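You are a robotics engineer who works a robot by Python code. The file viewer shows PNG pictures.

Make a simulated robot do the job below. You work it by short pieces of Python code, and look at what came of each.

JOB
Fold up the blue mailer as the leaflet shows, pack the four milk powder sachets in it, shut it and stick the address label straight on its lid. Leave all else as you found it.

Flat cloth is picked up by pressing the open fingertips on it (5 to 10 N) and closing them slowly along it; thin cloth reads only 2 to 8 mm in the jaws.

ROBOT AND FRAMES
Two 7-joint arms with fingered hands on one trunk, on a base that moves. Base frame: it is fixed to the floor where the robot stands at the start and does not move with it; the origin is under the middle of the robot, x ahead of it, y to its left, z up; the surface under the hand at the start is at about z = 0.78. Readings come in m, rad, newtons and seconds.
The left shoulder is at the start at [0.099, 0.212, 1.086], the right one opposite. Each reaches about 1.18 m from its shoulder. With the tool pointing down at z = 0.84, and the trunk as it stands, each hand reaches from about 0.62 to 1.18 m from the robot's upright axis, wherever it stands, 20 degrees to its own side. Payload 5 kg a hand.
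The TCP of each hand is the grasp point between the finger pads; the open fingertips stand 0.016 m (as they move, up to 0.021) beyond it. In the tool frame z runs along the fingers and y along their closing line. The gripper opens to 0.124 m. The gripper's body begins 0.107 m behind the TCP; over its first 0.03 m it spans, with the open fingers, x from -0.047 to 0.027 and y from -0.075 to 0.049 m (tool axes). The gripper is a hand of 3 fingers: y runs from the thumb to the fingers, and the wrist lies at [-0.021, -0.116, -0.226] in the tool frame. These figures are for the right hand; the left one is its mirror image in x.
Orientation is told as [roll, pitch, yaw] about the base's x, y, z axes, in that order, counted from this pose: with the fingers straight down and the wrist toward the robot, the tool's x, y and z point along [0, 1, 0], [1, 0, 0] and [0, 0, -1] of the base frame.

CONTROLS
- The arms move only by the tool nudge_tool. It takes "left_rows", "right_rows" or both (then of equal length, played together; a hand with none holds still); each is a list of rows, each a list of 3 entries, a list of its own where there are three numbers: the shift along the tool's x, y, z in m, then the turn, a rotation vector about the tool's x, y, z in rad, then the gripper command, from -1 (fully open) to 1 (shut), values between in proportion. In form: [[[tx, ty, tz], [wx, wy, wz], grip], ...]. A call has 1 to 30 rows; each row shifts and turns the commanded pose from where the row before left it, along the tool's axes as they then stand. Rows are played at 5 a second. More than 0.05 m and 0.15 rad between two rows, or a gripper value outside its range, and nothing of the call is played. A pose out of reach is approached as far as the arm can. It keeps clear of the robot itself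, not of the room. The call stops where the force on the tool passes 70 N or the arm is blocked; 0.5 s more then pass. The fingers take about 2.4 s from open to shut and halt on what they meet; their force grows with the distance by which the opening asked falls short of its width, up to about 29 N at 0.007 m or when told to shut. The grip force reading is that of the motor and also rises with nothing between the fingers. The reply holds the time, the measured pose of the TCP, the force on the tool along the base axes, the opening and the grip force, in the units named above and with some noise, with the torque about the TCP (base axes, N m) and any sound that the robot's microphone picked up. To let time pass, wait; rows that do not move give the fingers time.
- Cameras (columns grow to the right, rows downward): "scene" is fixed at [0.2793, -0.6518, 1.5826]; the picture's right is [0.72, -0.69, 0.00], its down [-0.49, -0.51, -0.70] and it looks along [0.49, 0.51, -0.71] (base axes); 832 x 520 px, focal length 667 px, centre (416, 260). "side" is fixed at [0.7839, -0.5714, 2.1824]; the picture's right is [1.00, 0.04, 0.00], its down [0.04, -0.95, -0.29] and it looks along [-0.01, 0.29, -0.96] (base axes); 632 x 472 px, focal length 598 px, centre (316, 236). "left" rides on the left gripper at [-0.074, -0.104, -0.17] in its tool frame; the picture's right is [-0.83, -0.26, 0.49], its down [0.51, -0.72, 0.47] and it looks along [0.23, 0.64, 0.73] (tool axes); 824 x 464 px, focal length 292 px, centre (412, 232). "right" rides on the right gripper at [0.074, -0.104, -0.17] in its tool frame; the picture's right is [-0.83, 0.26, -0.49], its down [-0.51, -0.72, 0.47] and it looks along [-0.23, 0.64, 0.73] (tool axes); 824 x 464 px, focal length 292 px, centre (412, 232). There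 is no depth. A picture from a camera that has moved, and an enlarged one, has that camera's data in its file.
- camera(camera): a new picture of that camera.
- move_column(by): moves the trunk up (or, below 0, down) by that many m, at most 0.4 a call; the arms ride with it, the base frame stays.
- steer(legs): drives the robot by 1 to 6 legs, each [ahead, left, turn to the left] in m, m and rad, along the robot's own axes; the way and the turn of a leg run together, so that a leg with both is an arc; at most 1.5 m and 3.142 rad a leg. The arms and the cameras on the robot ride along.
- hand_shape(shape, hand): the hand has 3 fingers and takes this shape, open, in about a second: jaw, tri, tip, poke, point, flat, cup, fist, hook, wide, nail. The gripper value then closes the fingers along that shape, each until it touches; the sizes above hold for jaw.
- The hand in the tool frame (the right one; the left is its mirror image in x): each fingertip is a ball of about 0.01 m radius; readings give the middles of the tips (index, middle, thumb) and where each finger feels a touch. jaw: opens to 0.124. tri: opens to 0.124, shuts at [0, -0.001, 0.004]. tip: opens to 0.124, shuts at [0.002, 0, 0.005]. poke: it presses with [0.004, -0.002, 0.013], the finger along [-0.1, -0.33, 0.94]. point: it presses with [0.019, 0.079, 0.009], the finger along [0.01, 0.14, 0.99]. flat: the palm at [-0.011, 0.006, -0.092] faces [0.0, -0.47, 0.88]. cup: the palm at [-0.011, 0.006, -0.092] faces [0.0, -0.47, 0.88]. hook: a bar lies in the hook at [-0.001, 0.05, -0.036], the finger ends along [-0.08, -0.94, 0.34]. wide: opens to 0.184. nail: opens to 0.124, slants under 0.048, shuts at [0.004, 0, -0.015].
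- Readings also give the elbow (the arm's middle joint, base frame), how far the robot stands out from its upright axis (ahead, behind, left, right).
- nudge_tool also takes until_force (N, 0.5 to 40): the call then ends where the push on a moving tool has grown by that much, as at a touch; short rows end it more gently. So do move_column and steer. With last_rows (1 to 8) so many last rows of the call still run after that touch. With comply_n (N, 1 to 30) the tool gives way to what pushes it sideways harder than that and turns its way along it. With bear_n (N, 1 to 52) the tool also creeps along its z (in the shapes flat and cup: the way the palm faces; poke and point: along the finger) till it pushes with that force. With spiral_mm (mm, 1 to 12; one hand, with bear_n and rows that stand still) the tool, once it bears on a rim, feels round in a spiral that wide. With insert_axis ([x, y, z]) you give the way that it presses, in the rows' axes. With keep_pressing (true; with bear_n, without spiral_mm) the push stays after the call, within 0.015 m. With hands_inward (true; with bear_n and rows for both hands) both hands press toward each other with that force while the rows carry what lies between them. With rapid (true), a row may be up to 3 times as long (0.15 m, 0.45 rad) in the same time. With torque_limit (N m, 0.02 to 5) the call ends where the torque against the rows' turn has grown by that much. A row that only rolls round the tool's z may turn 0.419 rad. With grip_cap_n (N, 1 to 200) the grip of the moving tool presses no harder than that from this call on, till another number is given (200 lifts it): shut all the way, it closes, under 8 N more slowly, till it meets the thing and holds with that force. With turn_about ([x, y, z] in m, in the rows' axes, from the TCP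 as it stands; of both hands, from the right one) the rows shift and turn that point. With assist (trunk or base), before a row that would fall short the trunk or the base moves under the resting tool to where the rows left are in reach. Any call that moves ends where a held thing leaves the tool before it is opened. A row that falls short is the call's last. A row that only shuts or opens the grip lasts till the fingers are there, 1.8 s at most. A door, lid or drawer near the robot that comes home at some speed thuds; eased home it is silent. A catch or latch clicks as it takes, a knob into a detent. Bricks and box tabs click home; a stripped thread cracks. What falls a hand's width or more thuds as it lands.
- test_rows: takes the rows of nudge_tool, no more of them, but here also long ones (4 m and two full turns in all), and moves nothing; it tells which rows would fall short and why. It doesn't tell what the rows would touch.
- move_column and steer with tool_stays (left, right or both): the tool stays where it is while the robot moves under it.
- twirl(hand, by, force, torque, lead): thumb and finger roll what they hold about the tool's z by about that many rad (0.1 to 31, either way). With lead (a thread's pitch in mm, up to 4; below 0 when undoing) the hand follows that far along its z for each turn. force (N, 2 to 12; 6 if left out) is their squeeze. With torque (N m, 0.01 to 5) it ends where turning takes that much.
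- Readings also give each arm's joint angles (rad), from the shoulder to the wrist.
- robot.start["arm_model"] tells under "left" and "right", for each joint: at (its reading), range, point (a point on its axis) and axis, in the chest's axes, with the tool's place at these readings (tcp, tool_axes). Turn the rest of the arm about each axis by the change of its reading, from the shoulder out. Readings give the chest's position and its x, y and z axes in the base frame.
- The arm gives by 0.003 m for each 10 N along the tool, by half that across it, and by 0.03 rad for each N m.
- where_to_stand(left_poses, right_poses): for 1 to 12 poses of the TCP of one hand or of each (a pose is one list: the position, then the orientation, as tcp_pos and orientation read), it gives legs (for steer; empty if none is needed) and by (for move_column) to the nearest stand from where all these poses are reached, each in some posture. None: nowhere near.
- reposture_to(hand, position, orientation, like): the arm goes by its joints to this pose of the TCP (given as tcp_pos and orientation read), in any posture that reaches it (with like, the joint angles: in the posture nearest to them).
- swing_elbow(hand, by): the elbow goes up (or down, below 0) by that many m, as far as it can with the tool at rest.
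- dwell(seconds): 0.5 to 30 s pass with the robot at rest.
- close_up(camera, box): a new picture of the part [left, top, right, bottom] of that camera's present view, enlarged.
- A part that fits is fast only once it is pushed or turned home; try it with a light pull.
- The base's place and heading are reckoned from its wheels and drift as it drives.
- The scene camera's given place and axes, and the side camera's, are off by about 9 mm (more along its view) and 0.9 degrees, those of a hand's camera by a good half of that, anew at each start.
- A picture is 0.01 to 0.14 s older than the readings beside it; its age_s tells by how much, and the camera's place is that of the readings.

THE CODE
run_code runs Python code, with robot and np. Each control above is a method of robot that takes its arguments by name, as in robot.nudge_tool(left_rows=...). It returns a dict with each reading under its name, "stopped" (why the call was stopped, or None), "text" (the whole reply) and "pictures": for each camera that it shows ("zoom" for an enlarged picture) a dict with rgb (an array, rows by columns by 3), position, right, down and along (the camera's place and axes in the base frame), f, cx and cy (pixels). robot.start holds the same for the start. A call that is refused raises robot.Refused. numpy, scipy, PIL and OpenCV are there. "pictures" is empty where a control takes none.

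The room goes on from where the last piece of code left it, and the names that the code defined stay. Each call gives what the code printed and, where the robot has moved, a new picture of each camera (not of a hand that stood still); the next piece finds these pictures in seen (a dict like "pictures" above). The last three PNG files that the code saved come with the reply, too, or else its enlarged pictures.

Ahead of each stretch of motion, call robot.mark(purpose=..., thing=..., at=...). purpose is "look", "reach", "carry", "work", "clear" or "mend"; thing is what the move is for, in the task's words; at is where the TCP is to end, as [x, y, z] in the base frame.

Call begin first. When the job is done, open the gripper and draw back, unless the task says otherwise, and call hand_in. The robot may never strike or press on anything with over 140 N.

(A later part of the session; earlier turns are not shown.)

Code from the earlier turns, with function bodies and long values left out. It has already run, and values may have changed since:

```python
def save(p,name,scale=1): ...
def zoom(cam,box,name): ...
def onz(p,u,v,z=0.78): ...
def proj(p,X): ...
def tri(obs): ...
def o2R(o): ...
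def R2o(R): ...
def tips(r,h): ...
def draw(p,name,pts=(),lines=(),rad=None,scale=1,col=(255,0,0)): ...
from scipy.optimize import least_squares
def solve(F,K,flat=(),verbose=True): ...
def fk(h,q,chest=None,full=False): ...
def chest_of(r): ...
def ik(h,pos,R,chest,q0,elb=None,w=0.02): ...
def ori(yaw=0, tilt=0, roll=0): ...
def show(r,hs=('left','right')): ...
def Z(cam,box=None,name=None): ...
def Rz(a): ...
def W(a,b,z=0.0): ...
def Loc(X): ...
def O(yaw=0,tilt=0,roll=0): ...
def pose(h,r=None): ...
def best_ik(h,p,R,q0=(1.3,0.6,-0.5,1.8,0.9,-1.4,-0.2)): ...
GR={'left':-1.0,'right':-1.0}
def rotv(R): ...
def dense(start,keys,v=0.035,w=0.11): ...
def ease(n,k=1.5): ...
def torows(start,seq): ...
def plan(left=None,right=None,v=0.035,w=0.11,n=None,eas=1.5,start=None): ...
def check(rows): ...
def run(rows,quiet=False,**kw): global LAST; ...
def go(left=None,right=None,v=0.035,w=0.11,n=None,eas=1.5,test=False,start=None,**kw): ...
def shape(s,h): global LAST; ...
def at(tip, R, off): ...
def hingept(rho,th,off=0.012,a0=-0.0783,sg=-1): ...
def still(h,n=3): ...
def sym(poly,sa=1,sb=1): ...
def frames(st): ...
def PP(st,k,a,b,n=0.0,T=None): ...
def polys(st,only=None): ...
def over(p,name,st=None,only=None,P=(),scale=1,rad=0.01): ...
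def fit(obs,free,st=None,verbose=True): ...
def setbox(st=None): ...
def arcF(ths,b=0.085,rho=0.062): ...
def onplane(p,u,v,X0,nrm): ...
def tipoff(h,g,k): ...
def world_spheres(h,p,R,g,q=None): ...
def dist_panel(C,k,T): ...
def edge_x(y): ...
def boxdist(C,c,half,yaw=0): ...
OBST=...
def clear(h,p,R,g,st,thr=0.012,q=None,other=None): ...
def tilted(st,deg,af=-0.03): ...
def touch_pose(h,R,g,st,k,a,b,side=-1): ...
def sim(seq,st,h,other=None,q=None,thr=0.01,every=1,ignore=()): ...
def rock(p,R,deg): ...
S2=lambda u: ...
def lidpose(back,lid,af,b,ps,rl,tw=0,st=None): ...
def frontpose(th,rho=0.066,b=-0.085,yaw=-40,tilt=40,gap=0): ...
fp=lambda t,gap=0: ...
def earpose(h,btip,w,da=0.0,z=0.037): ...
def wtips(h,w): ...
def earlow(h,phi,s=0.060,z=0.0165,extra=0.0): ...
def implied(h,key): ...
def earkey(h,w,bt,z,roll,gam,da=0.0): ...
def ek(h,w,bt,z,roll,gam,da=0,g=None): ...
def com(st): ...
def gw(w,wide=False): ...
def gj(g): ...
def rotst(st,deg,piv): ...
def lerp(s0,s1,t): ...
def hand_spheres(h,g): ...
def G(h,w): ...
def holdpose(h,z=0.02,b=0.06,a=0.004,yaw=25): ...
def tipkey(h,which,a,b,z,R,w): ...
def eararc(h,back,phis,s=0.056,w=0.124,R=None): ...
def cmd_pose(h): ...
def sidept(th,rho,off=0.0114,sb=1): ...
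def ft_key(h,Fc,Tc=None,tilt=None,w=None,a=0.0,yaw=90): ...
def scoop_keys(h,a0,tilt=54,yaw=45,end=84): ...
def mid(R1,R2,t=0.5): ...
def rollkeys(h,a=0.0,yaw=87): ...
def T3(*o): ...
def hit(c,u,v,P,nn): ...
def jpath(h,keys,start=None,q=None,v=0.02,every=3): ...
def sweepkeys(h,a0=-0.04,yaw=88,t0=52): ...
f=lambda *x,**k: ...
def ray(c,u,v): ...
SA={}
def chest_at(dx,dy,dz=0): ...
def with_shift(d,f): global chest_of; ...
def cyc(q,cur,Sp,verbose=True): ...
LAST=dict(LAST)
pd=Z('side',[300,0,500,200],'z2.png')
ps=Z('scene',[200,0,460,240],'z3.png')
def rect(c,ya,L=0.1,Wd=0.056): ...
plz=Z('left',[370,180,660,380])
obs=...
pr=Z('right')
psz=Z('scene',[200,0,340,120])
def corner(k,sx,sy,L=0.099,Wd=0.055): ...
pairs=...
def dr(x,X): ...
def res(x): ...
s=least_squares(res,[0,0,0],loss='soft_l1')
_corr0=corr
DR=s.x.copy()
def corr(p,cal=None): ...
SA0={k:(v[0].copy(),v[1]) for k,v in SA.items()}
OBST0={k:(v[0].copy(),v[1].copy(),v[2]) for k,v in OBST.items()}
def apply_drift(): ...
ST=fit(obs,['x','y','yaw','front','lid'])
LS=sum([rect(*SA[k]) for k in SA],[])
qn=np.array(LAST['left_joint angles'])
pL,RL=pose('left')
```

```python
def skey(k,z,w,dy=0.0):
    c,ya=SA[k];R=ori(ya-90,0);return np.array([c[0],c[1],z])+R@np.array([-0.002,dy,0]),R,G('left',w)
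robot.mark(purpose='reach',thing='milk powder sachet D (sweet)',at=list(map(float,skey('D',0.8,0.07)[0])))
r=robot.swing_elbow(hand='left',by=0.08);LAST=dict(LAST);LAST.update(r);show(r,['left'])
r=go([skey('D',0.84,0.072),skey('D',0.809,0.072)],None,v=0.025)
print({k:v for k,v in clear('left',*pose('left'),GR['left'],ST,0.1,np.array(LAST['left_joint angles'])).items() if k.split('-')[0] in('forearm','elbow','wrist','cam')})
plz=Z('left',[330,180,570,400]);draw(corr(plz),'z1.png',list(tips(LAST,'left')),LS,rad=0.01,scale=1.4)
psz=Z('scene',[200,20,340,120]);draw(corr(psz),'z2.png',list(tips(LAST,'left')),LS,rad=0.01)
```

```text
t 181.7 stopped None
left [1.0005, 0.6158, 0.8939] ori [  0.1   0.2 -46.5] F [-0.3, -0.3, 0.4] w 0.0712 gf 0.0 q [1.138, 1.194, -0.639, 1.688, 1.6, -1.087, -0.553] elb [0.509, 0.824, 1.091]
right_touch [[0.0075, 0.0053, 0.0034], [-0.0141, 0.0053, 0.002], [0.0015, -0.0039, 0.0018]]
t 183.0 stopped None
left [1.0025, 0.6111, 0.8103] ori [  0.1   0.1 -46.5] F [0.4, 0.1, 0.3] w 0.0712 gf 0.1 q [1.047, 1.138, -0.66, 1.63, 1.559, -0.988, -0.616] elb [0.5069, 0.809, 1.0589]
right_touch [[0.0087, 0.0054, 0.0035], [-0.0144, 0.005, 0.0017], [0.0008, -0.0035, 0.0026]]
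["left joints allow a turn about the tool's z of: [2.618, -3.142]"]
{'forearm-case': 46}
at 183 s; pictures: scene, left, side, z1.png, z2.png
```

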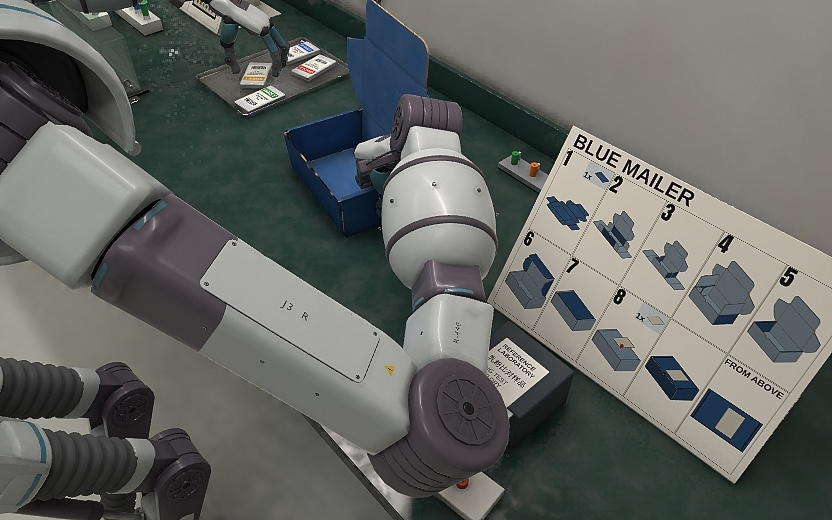

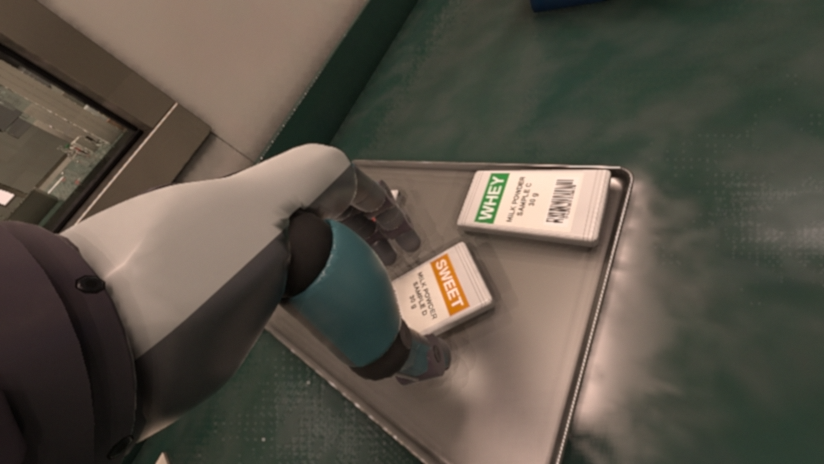

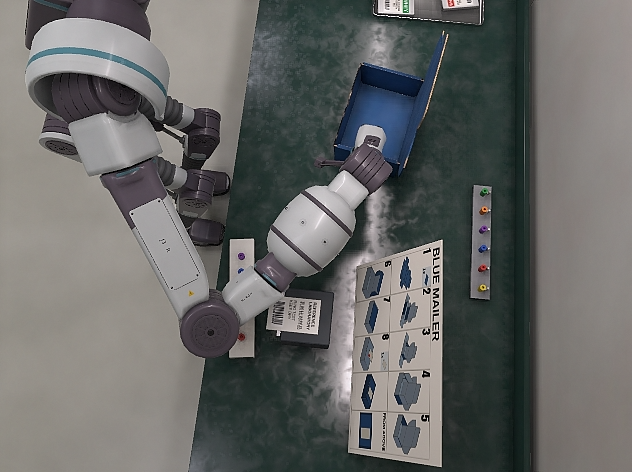

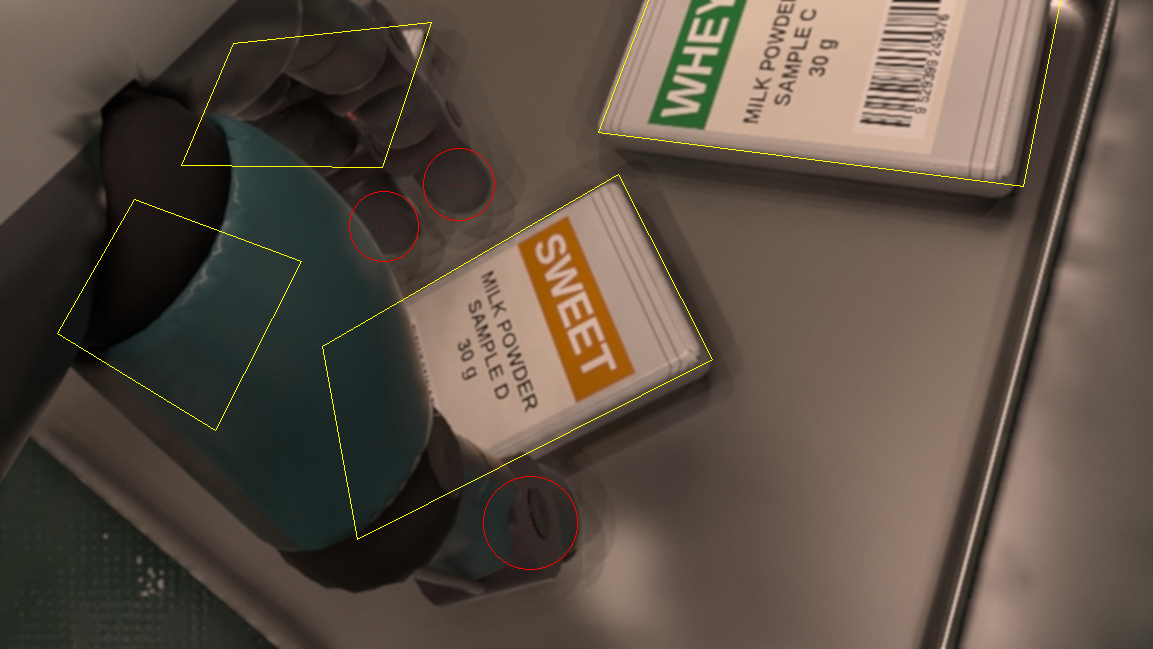

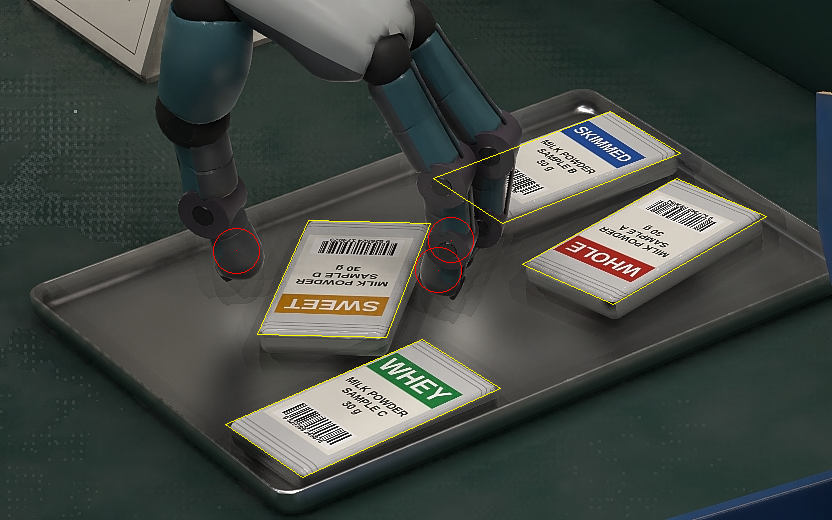

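```python
g=GR['left']
r=run({'left':[[[0,0,0.004],[0,0,0],g]]*3+[[[0,0,0.002],[0,0,0],g]]*3},until_force=2.5)
print(np.round(tips(LAST,'left'),4))
zt=pose('left')[0][2]
gs=G('left',0.035)
r=run({'left':[[[0,0,0],[0,0,0],gs]]},grip_cap_n=10)
print(np.round(tips(LAST,'left'),4))
plz=Z('left',[330,180,570,400],'z1.png');psz=Z('scene',[220,40,310,105],'z2.png')
```

```text
t 184.3 stopped stopped in row 4 (left hand): the force on the tool changed by as much as was asked; the commanded pose now lies on the row's line, as far along as the tool got
left [1.0019, 0.6106, 0.7998] ori [  0.1   0.1 -46.5] F [-0.5, 1.2, 0.6] w 0.072 gf 0.1 q [1.038, 1.131, -0.66, 1.621, 1.555, -0.979, -0.625] elb [0.508, 0.8118, 1.0571]
left_touch [None, [0.0095, 0.0436, 0.0164], None]
right_touch [[0.0078, 0.0052, 0.0039], [-0.0144, 0.0053, 0.0022], [-0.0004, -0.0051, 0.0017]]
["left joints allow a turn about the tool's z of: [2.618, -3.142]", "stopped in row 4 (left hand): the force on the tool changed by as much as was asked; the commanded pose now lies on the row's line, as far along as the tool got"]
[[1.0259 0.5722 0.7944]
 [1.0454 0.5885 0.795 ]
 [0.9697 0.6446 0.7958]]
t 185.7 stopped None
left [1.002, 0.6105, 0.7999] ori [  0.1   0.1 -46.5] F [0.1, -0.3, 0.4] w 0.051 gf 9.9 q [1.038, 1.131, -0.66, 1.621, 1.555, -0.979, -0.625] elb [0.508, 0.8118, 1.0571]
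left_mean force [-0.03, -0.16, 0.53]
left_touch [[-0.0092, 0.0276, 0.0061], [0.0157, 0.0277, 0.0046], [-0.0004, -0.0289, 0.0044]]
right_mean force [0.07, -0.01, 0.06]
right_touch [[0.0084, 0.0054, 0.0032], [-0.0139, 0.0056, 0.0026], [0.0002, -0.0052, 0.0017]]
["left joints allow a turn about the tool's z of: [2.618, -3.142]"]
[[1.0201 0.5804 0.7949]
 [1.038  0.5961 0.7954]
 [0.9767 0.6367 0.7964]]
at 186 s; pictures: scene, left, side, z1.png, z2.png
```

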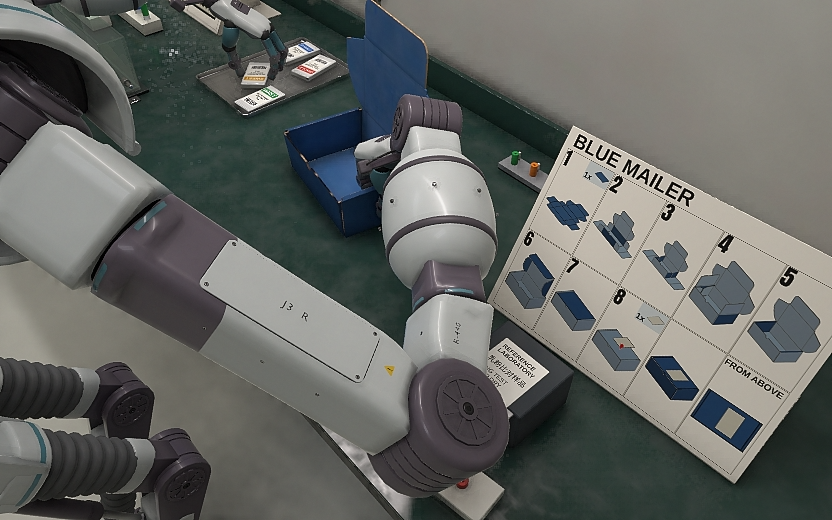

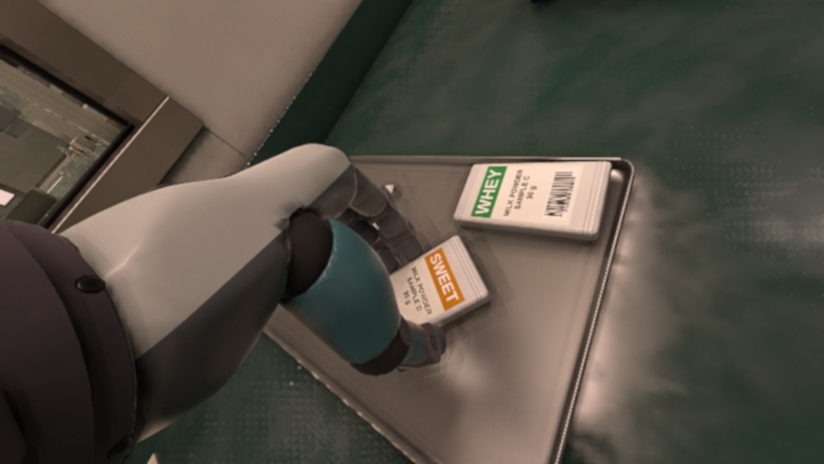

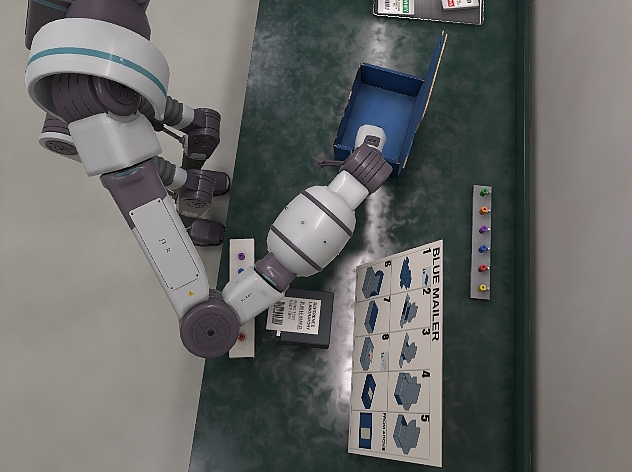

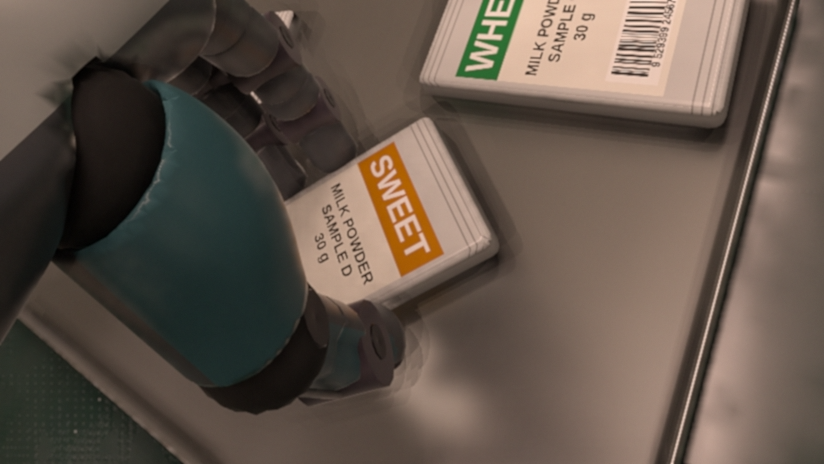

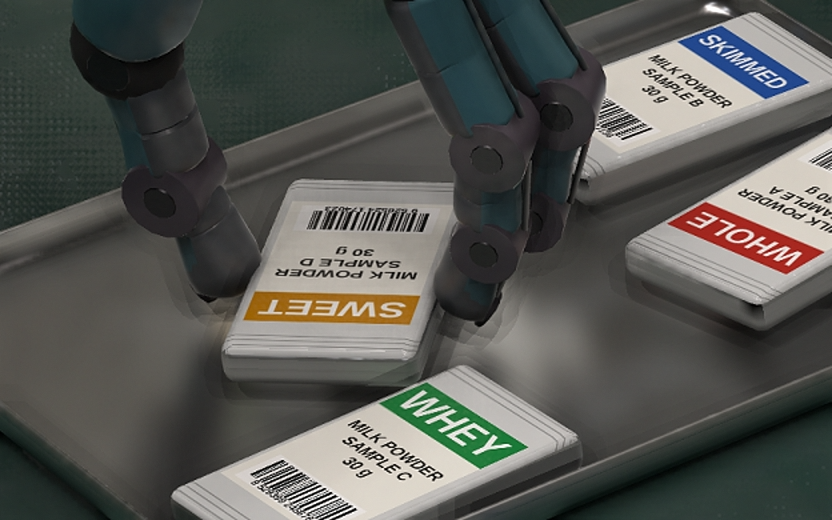

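```python
Rp=O(-86,0)
def carry_keys(zlift=0.035):
    p,R=pose('left');g=GR['left'];via=W(-0.008,0.25,0.128)
    return [(p+[0,0,0.012],R,g),(p+(via-p)*[0.06,0.06,0]+[0,0,0.05],mid(R,Rp,0.05),g),(via,mid(R,Rp,0.85),g),(W(0.004,0.07,0.128),Rp,g)]
K=carry_keys()+[(W(0.005,0.035,0.095),Rp,GR['left'])]
rows,seq=plan(K,None,v=0.032)
q=sim(seq,ST,'left',thr=0.018,ignore=('tray','table'))
robot.mark(purpose='carry',thing='milk powder sachet D (sweet)',at=list(map(float,W(0.005,0.035,0.021))))
r=run(rows)
plz=Z('left');over(plz,'z1.png',ST,scale=1.4);psz=Z('scene',[250,0,480,230],'z2.png');pd=Z('side',[320,0,470,150],'z3.png')
```

```text
left end q [ 1.36  0.59 -0.93  1.85  1.49 -1.4  -0.73] elbow [0.7  0.63 0.98]
t 189.6 stopped None
left [0.9187, 0.1833, 0.8761] ori [ -0.1  -0.3 -99.5] F [-0.9, 0.4, -0.8] w 0.0501 gf 10.1 q [1.353, 0.593, -0.927, 1.85, 1.494, -1.401, -0.726] elb [0.698, 0.6329, 0.9811]
left_touch [[-0.0089, 0.0275, 0.0049], [0.0161, 0.0269, 0.0045], [0.0008, -0.029, 0.004]]
right_touch [[0.0081, 0.0042, 0.0033], [-0.0167, 0.0044, 0.0014], [0.0001, -0.0056, 0.0018]]
["left joints allow a turn about the tool's z of: [2.618, -2.094]"]
at 190 s; pictures: scene, left, side, z1.png, z2.png, z3.png
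```

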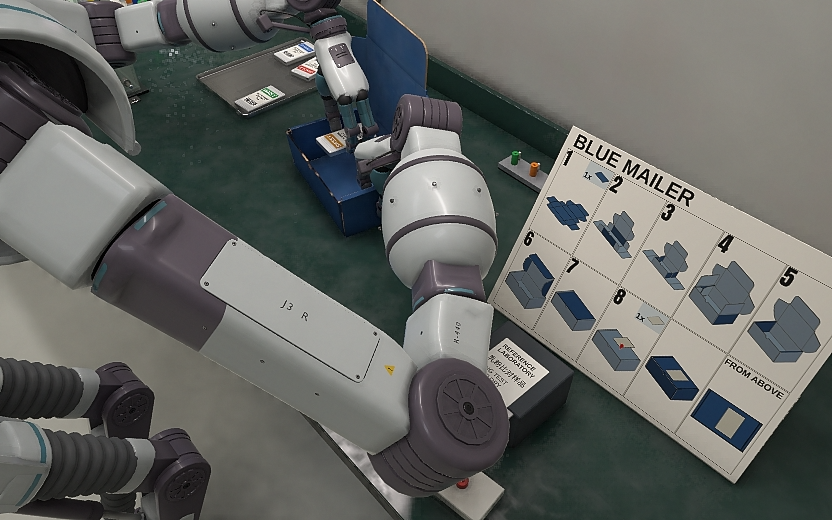

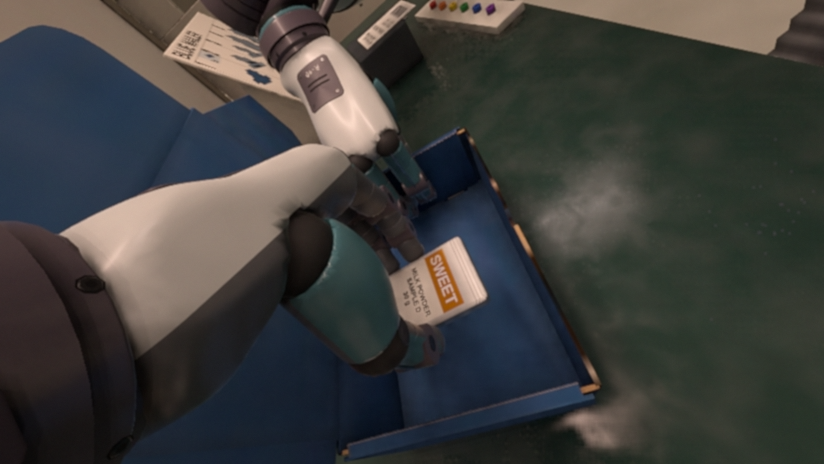

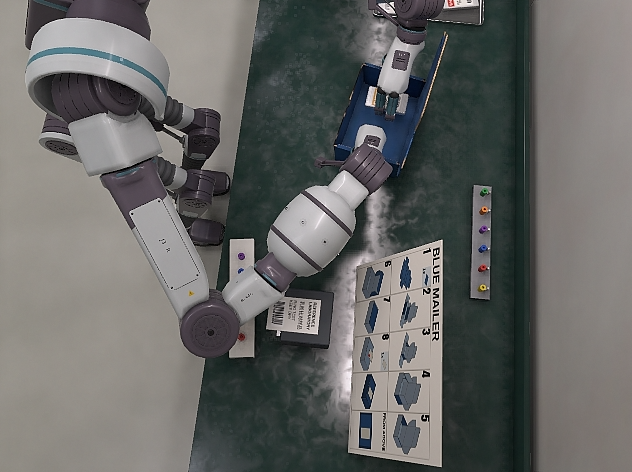

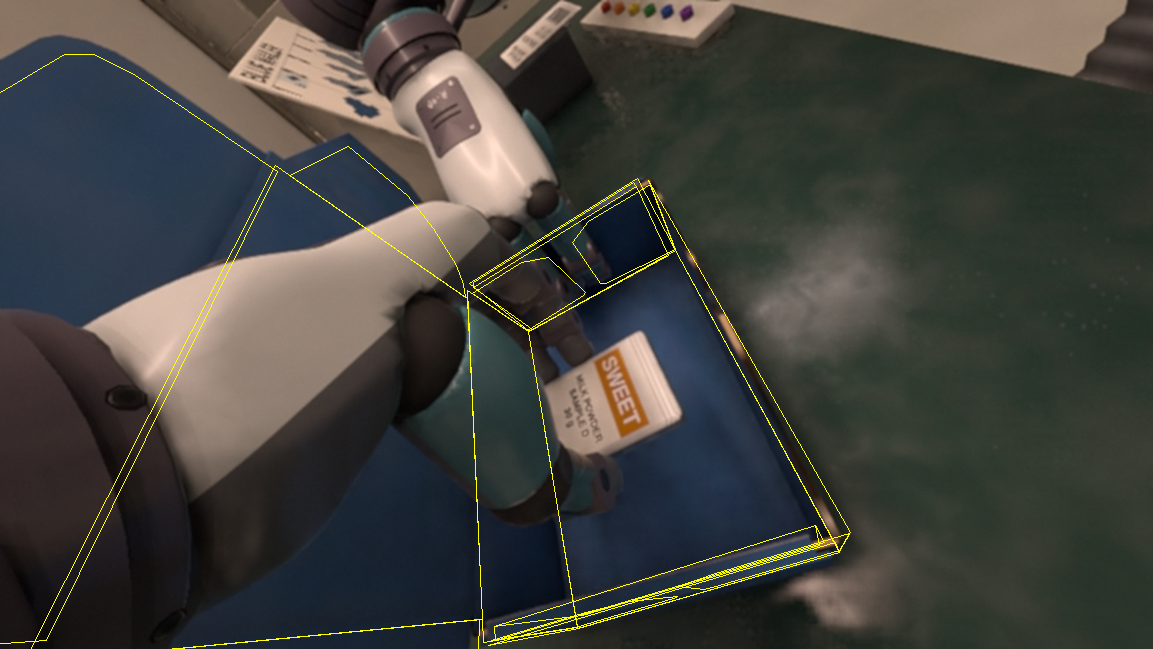

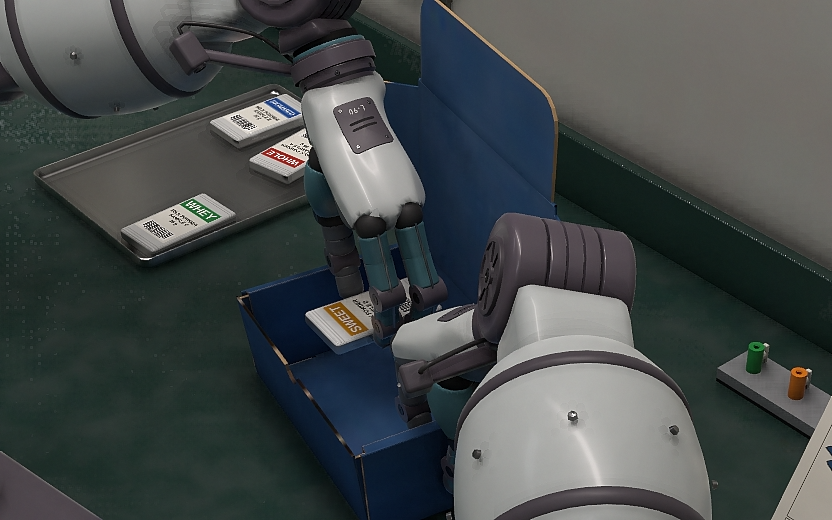

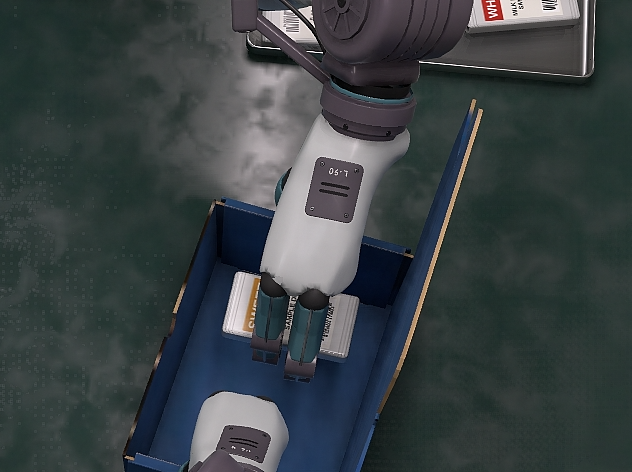

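```python
def place(n,a=0.007,b=0.035):
    g=GR['left'];z=0.0212+0.0125*n
    r=go([(W(a,b,z),Rp,g)],None,v=0.022,eas=2,quiet=True)
    print('placed',np.round(Loc(pose('left')[0]),4),LAST['left_ft_force'],r['stopped'])
    return r
def leave_keys(a=0.007,b=0.035,w=0.07):
    g=G('left',w);p,R=pose('left')
    return [(W(a-0.002,b,0.095),Rp,g),(W(0.003,0.075,0.128),Rp,g),(W(-0.008,0.25,0.125),Rp,g)]
place(0)
robot.mark(purpose='clear',thing='milk powder sachet D (sweet)',at=list(map(float,W(0.005,0.035,0.095))))
r=run({'left':[[[0,0,0],[0,0,0],G('left',0.07)]]})
kC=skey('C',0.818,0.072,dy=-0.011)
K=leave_keys()+[skey('C',0.85,0.072,dy=-0.011),kC]
rows,seq=plan(K,None,v=0.035)
q=sim(seq,ST,'left',thr=0.012,ignore=('tray','table','base'))
robot.mark(purpose='reach',thing='milk powder sachet C (whey)',at=list(map(float,kC[0])))
r=run(rows)
print(np.round(tips(LAST,'left'),4))
plz=Z('left',[330,170,600,400]);draw(corr(plz),'z1.png',list(tips(LAST,'left')),LS,rad=0.01,scale=1.4)
psz=Z('scene',[215,55,315,125]);draw(corr(psz),'z2.png',list(tips(LAST,'left')),LS,rad=0.01)
pd=Z('side',[320,0,470,150],'z3.png')
```

```text
placed [0.0069 0.0363 0.0211] [-0.2, -0.5, -1.0] None
t 192.5 stopped None
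left [0.922, 0.1858, 0.8012] ori [  0.2   0.2 -99.5] F [-0.3, 0.2, -0.3] w 0.0691 gf 0.1 q [1.272, 0.586, -0.956, 1.785, 1.431, -1.333, -0.82] elb [0.6757, 0.6261, 0.9567]
left_mean force [-0.11, -0.03, -0.11]
right_mean force [0.06, 0.06, 0.05]
right_touch [[0.0076, 0.0041, 0.0031], [-0.0147, 0.0043, 0.001], [-0.0004, -0.0058, 0.0027]]
["left joints allow a turn about the tool's z of: [2.618, -2.269]"]
left 0 [0.921 0.185 0.817]  {'mid-other': 10}
left 2 [0.92  0.185 0.874]  {'mid-other': 12}
left end q [ 1.13  1.04 -0.7   1.65  1.75 -1.37 -1.22] elbow [0.55 0.79 1.04]
t 196.2 stopped None
left [0.9465, 0.5303, 0.8185] ori [ -0.1  -0.1 -89.9] F [0.4, 0.9, 0.5] w 0.0716 gf 0.1 q [1.134, 1.031, -0.698, 1.641, 1.754, -1.381, -1.22] elb [0.548, 0.7814, 1.0353]
right_touch [[0.0074, 0.0041, 0.0031], [-0.0149, 0.0042, 0.0007], [0.0001, -0.0053, 0.0025]]
["left joints allow a turn about the tool's z of: [2.094, -3.665]"]
[[0.9373 0.4846 0.8137]
 [0.9622 0.4851 0.8136]
 [0.9466 0.5775 0.8141]]
at 196 s; pictures: scene, left, side, z1.png, z2.png, z3.png
```

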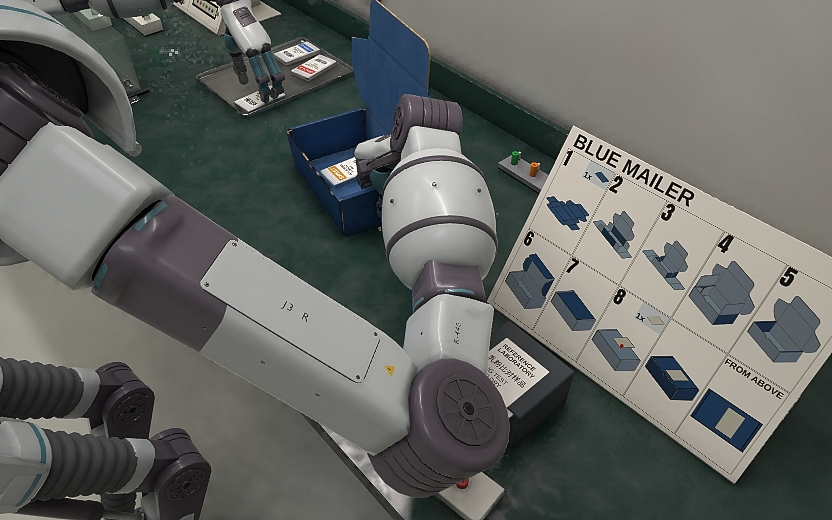

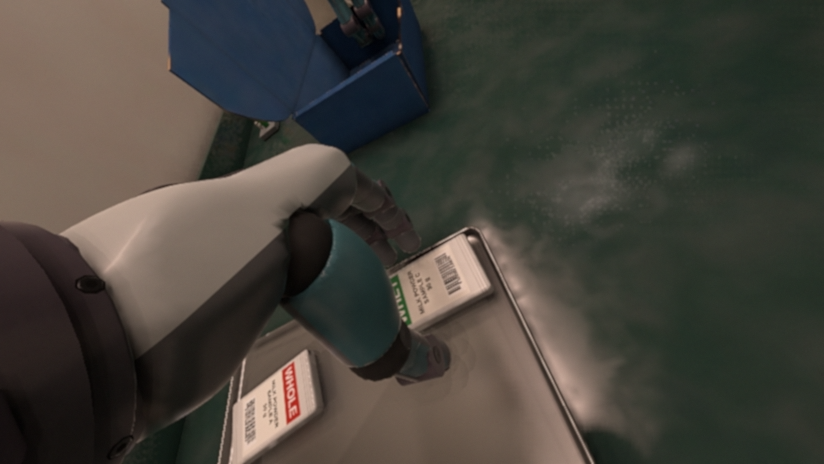

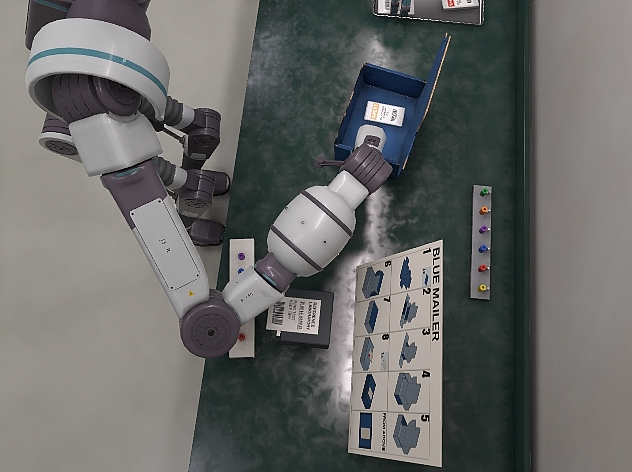

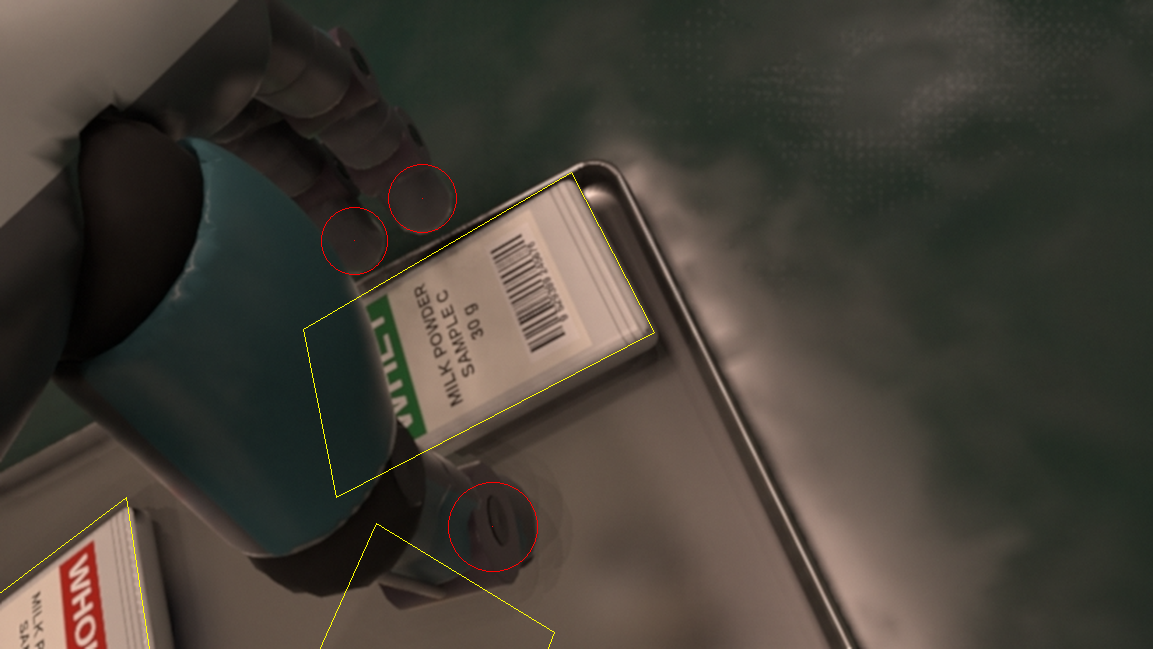

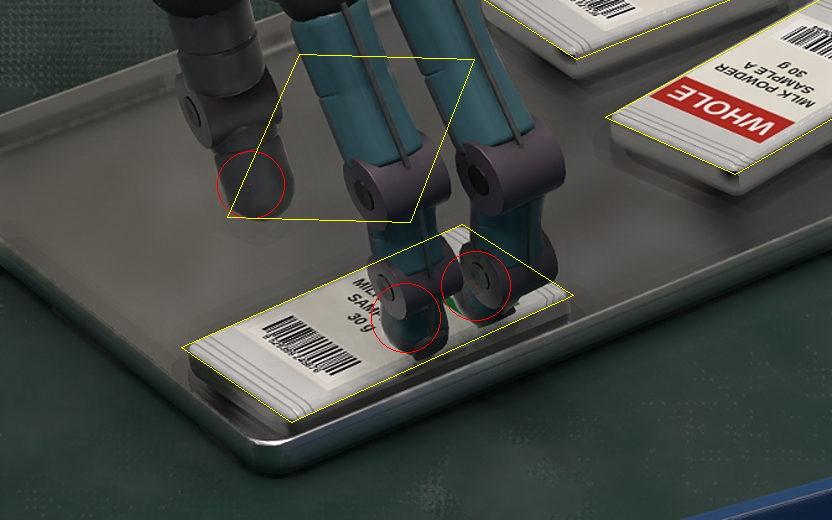

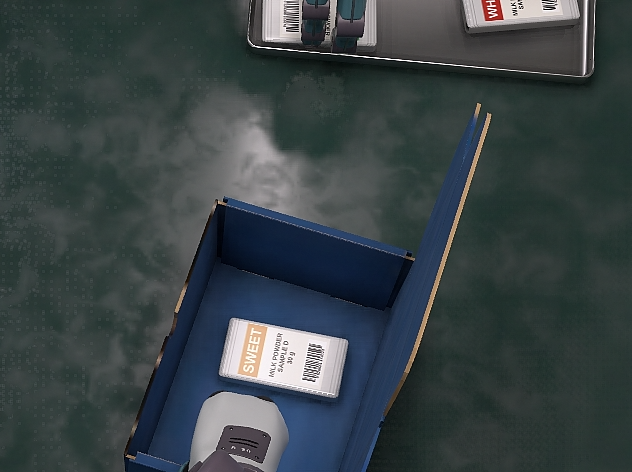

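```python
g=GR['left']
r=run({'left':[[[0,0,0.003],[0,0,0],g]]*2+[[[0,0,0.002],[0,0,0],g]]*4},until_force=2.0)
print(np.round(tips(LAST,'left'),4))
robot.mark(purpose='work',thing='milk powder sachet C (whey), drawn off the rim',at=list(map(float,pose('left')[0]+[0,0.019,0])))
r=run({'left':[[[0,-0.003,0],[0,0,0],g],[[0,-0.005,0.0003],[0,0,0],g],[[0,-0.006,0.0003],[0,0,0],g],[[0,-0.005,0.0003],[0,0,0],g]]})
print(np.round(tips(LAST,'left'),4))
plz=Z('left',[330,170,600,400]);draw(corr(plz),'z1.png',list(tips(LAST,'left')),LS,rad=0.01,scale=1.4)
psz=Z('scene',[215,55,315,125]);draw(corr(psz),'z2.png',list(tips(LAST,'left')),LS,rad=0.01)
```

```text
t 198.0 stopped stopped in row 6 (left hand): the force on the tool changed by as much as was asked; the commanded pose now lies on the row's line, as far along as the tool got
left [0.9473, 0.5292, 0.8081] ori [ -0.1  -0.1 -89.9] F [0.1, 0.2, 0.0] w 0.0718 gf 0.1 q [1.131, 1.031, -0.717, 1.632, 1.754, -1.361, -1.232] elb [0.548, 0.7814, 1.0353]
right_touch [[0.0081, 0.005, 0.0029], [-0.0162, 0.0046, 0.0011], [0.0001, -0.0055, 0.0024]]
["left joints allow a turn about the tool's z of: [2.094, -3.665]", "stopped in row 6 (left hand): the force on the tool changed by as much as was asked; the commanded pose now lies on the row's line, as far along as the tool got"]
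[[0.9381 0.4835 0.8033]
 [0.9623 0.4831 0.8032]
 [0.9474 0.5764 0.8037]]
t 199.1 stopped None
left [0.9482, 0.547, 0.8072] ori [ -0.1  -0.2 -89.9] F [-0.4, 0.4, 0.7] w 0.0721 gf 0.1 q [1.126, 1.044, -0.705, 1.604, 1.772, -1.375, -1.269] elb [0.5446, 0.7891, 1.0415]
right_touch [[0.0078, 0.0037, 0.0033], [-0.0155, 0.0044, 0.0011], [0.0, -0.0048, 0.0011]]
["left joints allow a turn about the tool's z of: [2.094, -2.793]"]
[[0.9393 0.5009 0.8026]
 [0.9645 0.5007 0.8022]
 [0.9483 0.5942 0.8027]]
at 199 s; pictures: scene, left, side, z1.png, z2.png
```

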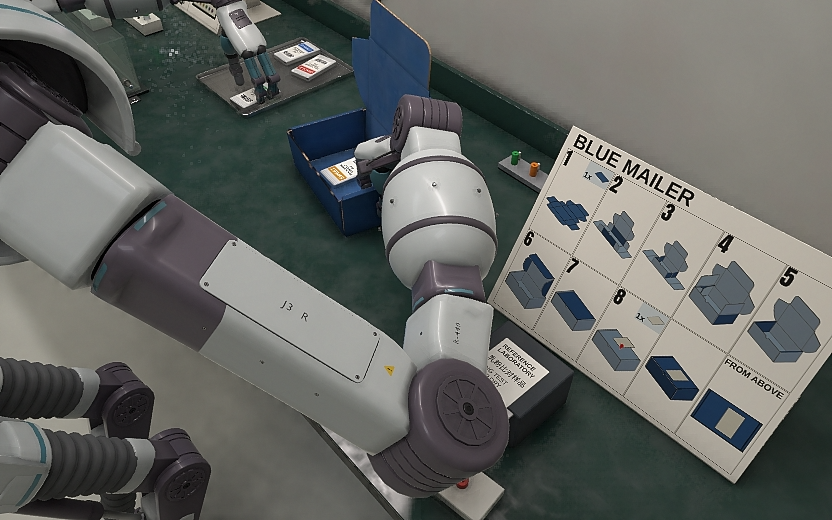

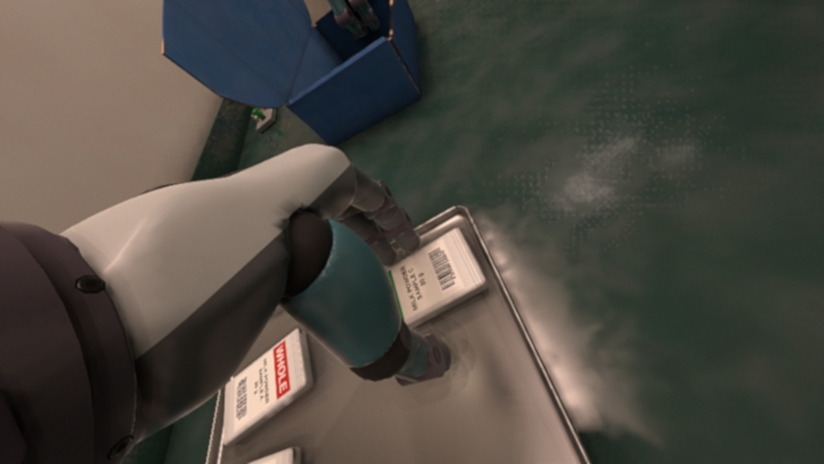

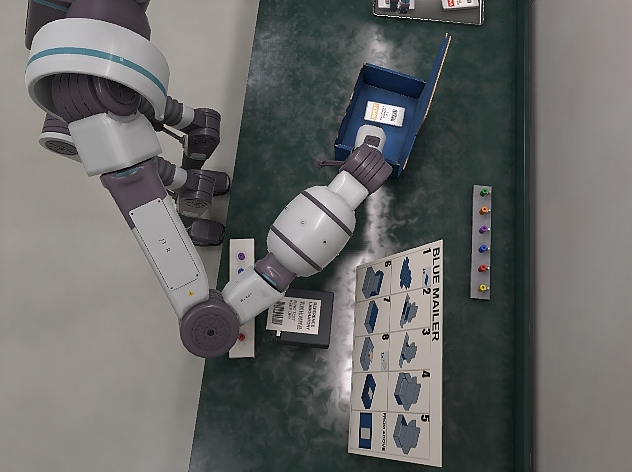

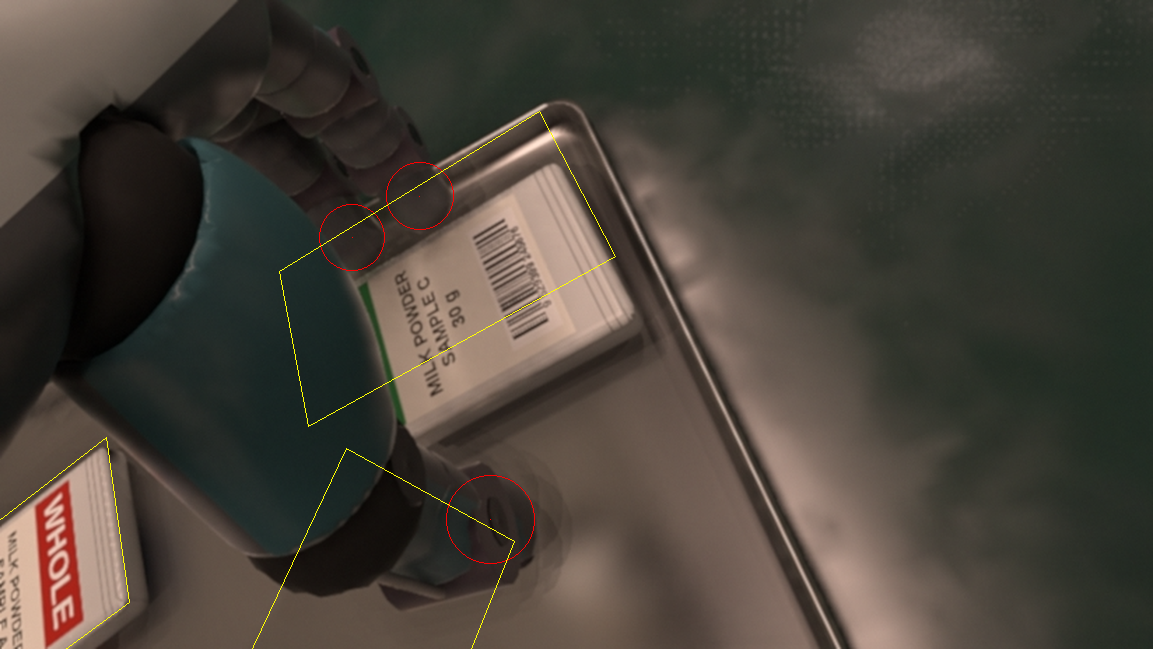

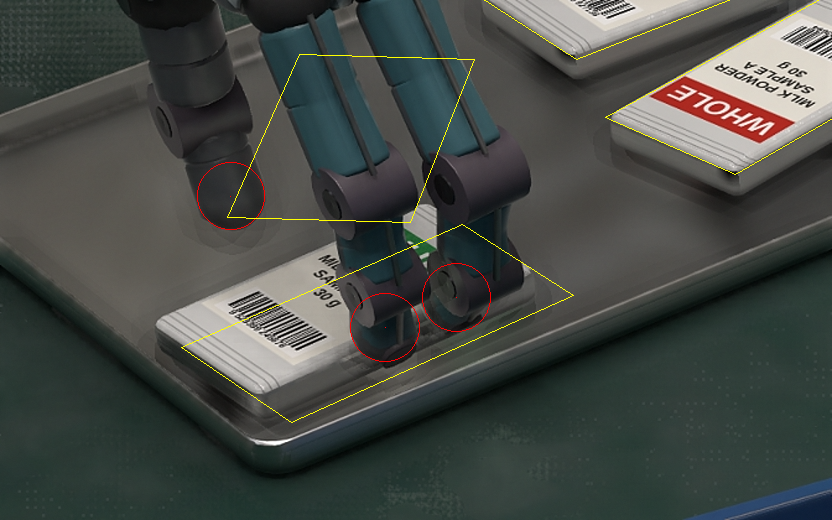

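```python
g=GR['left']
robot.mark(purpose='reach',thing='milk powder sachet C (whey)',at=[0.948,0.545,0.8])
p,R=pose('left')
r=go([(np.array([p[0],p[1]-0.002,0.7997]),R,g)],None,n=3,eas=1,quiet=True);print(pose('left')[0],LAST['left_ft_force'])
r=run({'left':[[[0,0,0],[0,0,0],gs]]},grip_cap_n=10)
ok=0.047<LAST['left_width']<0.056 and all(t is not None for t in LAST['left_touch'])
print('ok',ok)
def carry(n,name):
    K=carry_keys()+[(W(0.006,0.035,0.09),Rp,GR['left']),(W(0.008,0.035,0.0212+0.0125*n+0.012),Rp,GR['left'])]
    rows,seq=plan(K,None,v=0.032,eas=2)
    q=sim(seq,ST,'left',thr=0.008,ignore=('tray','table','base'))
    robot.mark(purpose='carry',thing=name,at=list(map(float,W(0.008,0.035,0.0212+0.0125*n))))
    r=run(rows)
if ok: carry(1,'milk powder sachet C (whey)')
plz=Z('left',[330,170,600,400],'z1.png');psz=Z('scene',[280,100,400,200],'z2.png');pd=Z('side',[320,0,470,150],'z3.png')
```

```text
[0.9466 0.5472 0.7998] [0.0, 0.3, 2.1]
t 200.9 stopped None
left [0.9489, 0.5463, 0.8013] ori [ -0.1   0.  -89.9] F [-0.1, -1.3, 2.6] w 0.0512 gf 5.9 q [1.121, 1.038, -0.709, 1.6, 1.763, -1.368, -1.272] elb [0.544, 0.7851, 1.0355]
left_mean force [0.15, 0.03, 2.05]
left_touch [[-0.0099, 0.0291, 0.0085], [0.0151, 0.0253, 0.0059], [0.0002, -0.0312, 0.0054]]
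right_mean force [-0.09, -0.05, 0.12]
right_touch [[0.0085, 0.0035, 0.0029], [-0.0162, 0.0038, 0.0013], [-0.001, -0.0051, 0.0022]]
["left joints allow a turn about the tool's z of: [2.094, -2.793]"]
ok True
left end q [ 1.3   0.59 -0.95  1.81  1.45 -1.36 -0.79] elbow [0.68 0.63 0.96]
t 204.9 stopped None
left [0.9211, 0.1835, 0.8237] ori [  0.   -0.3 -99.6] F [-0.5, -1.1, -0.6] w 0.0508 gf 10.4 q [1.293, 0.586, -0.944, 1.808, 1.45, -1.354, -0.792] elb [0.6826, 0.6259, 0.9614]
left_touch [[-0.0095, 0.0263, 0.0052], [0.0141, 0.0265, 0.004], [0.0006, -0.03, 0.0037]]
right_touch [[0.0081, 0.0044, 0.0024], [-0.0161, 0.0028, 0.0013], [-0.0014, -0.0041, 0.0016]]
["left joints allow a turn about the tool's z of: [2.618, -2.094]"]
at 205 s; pictures: scene, left, side, z1.png, z2.png, z3.png
```

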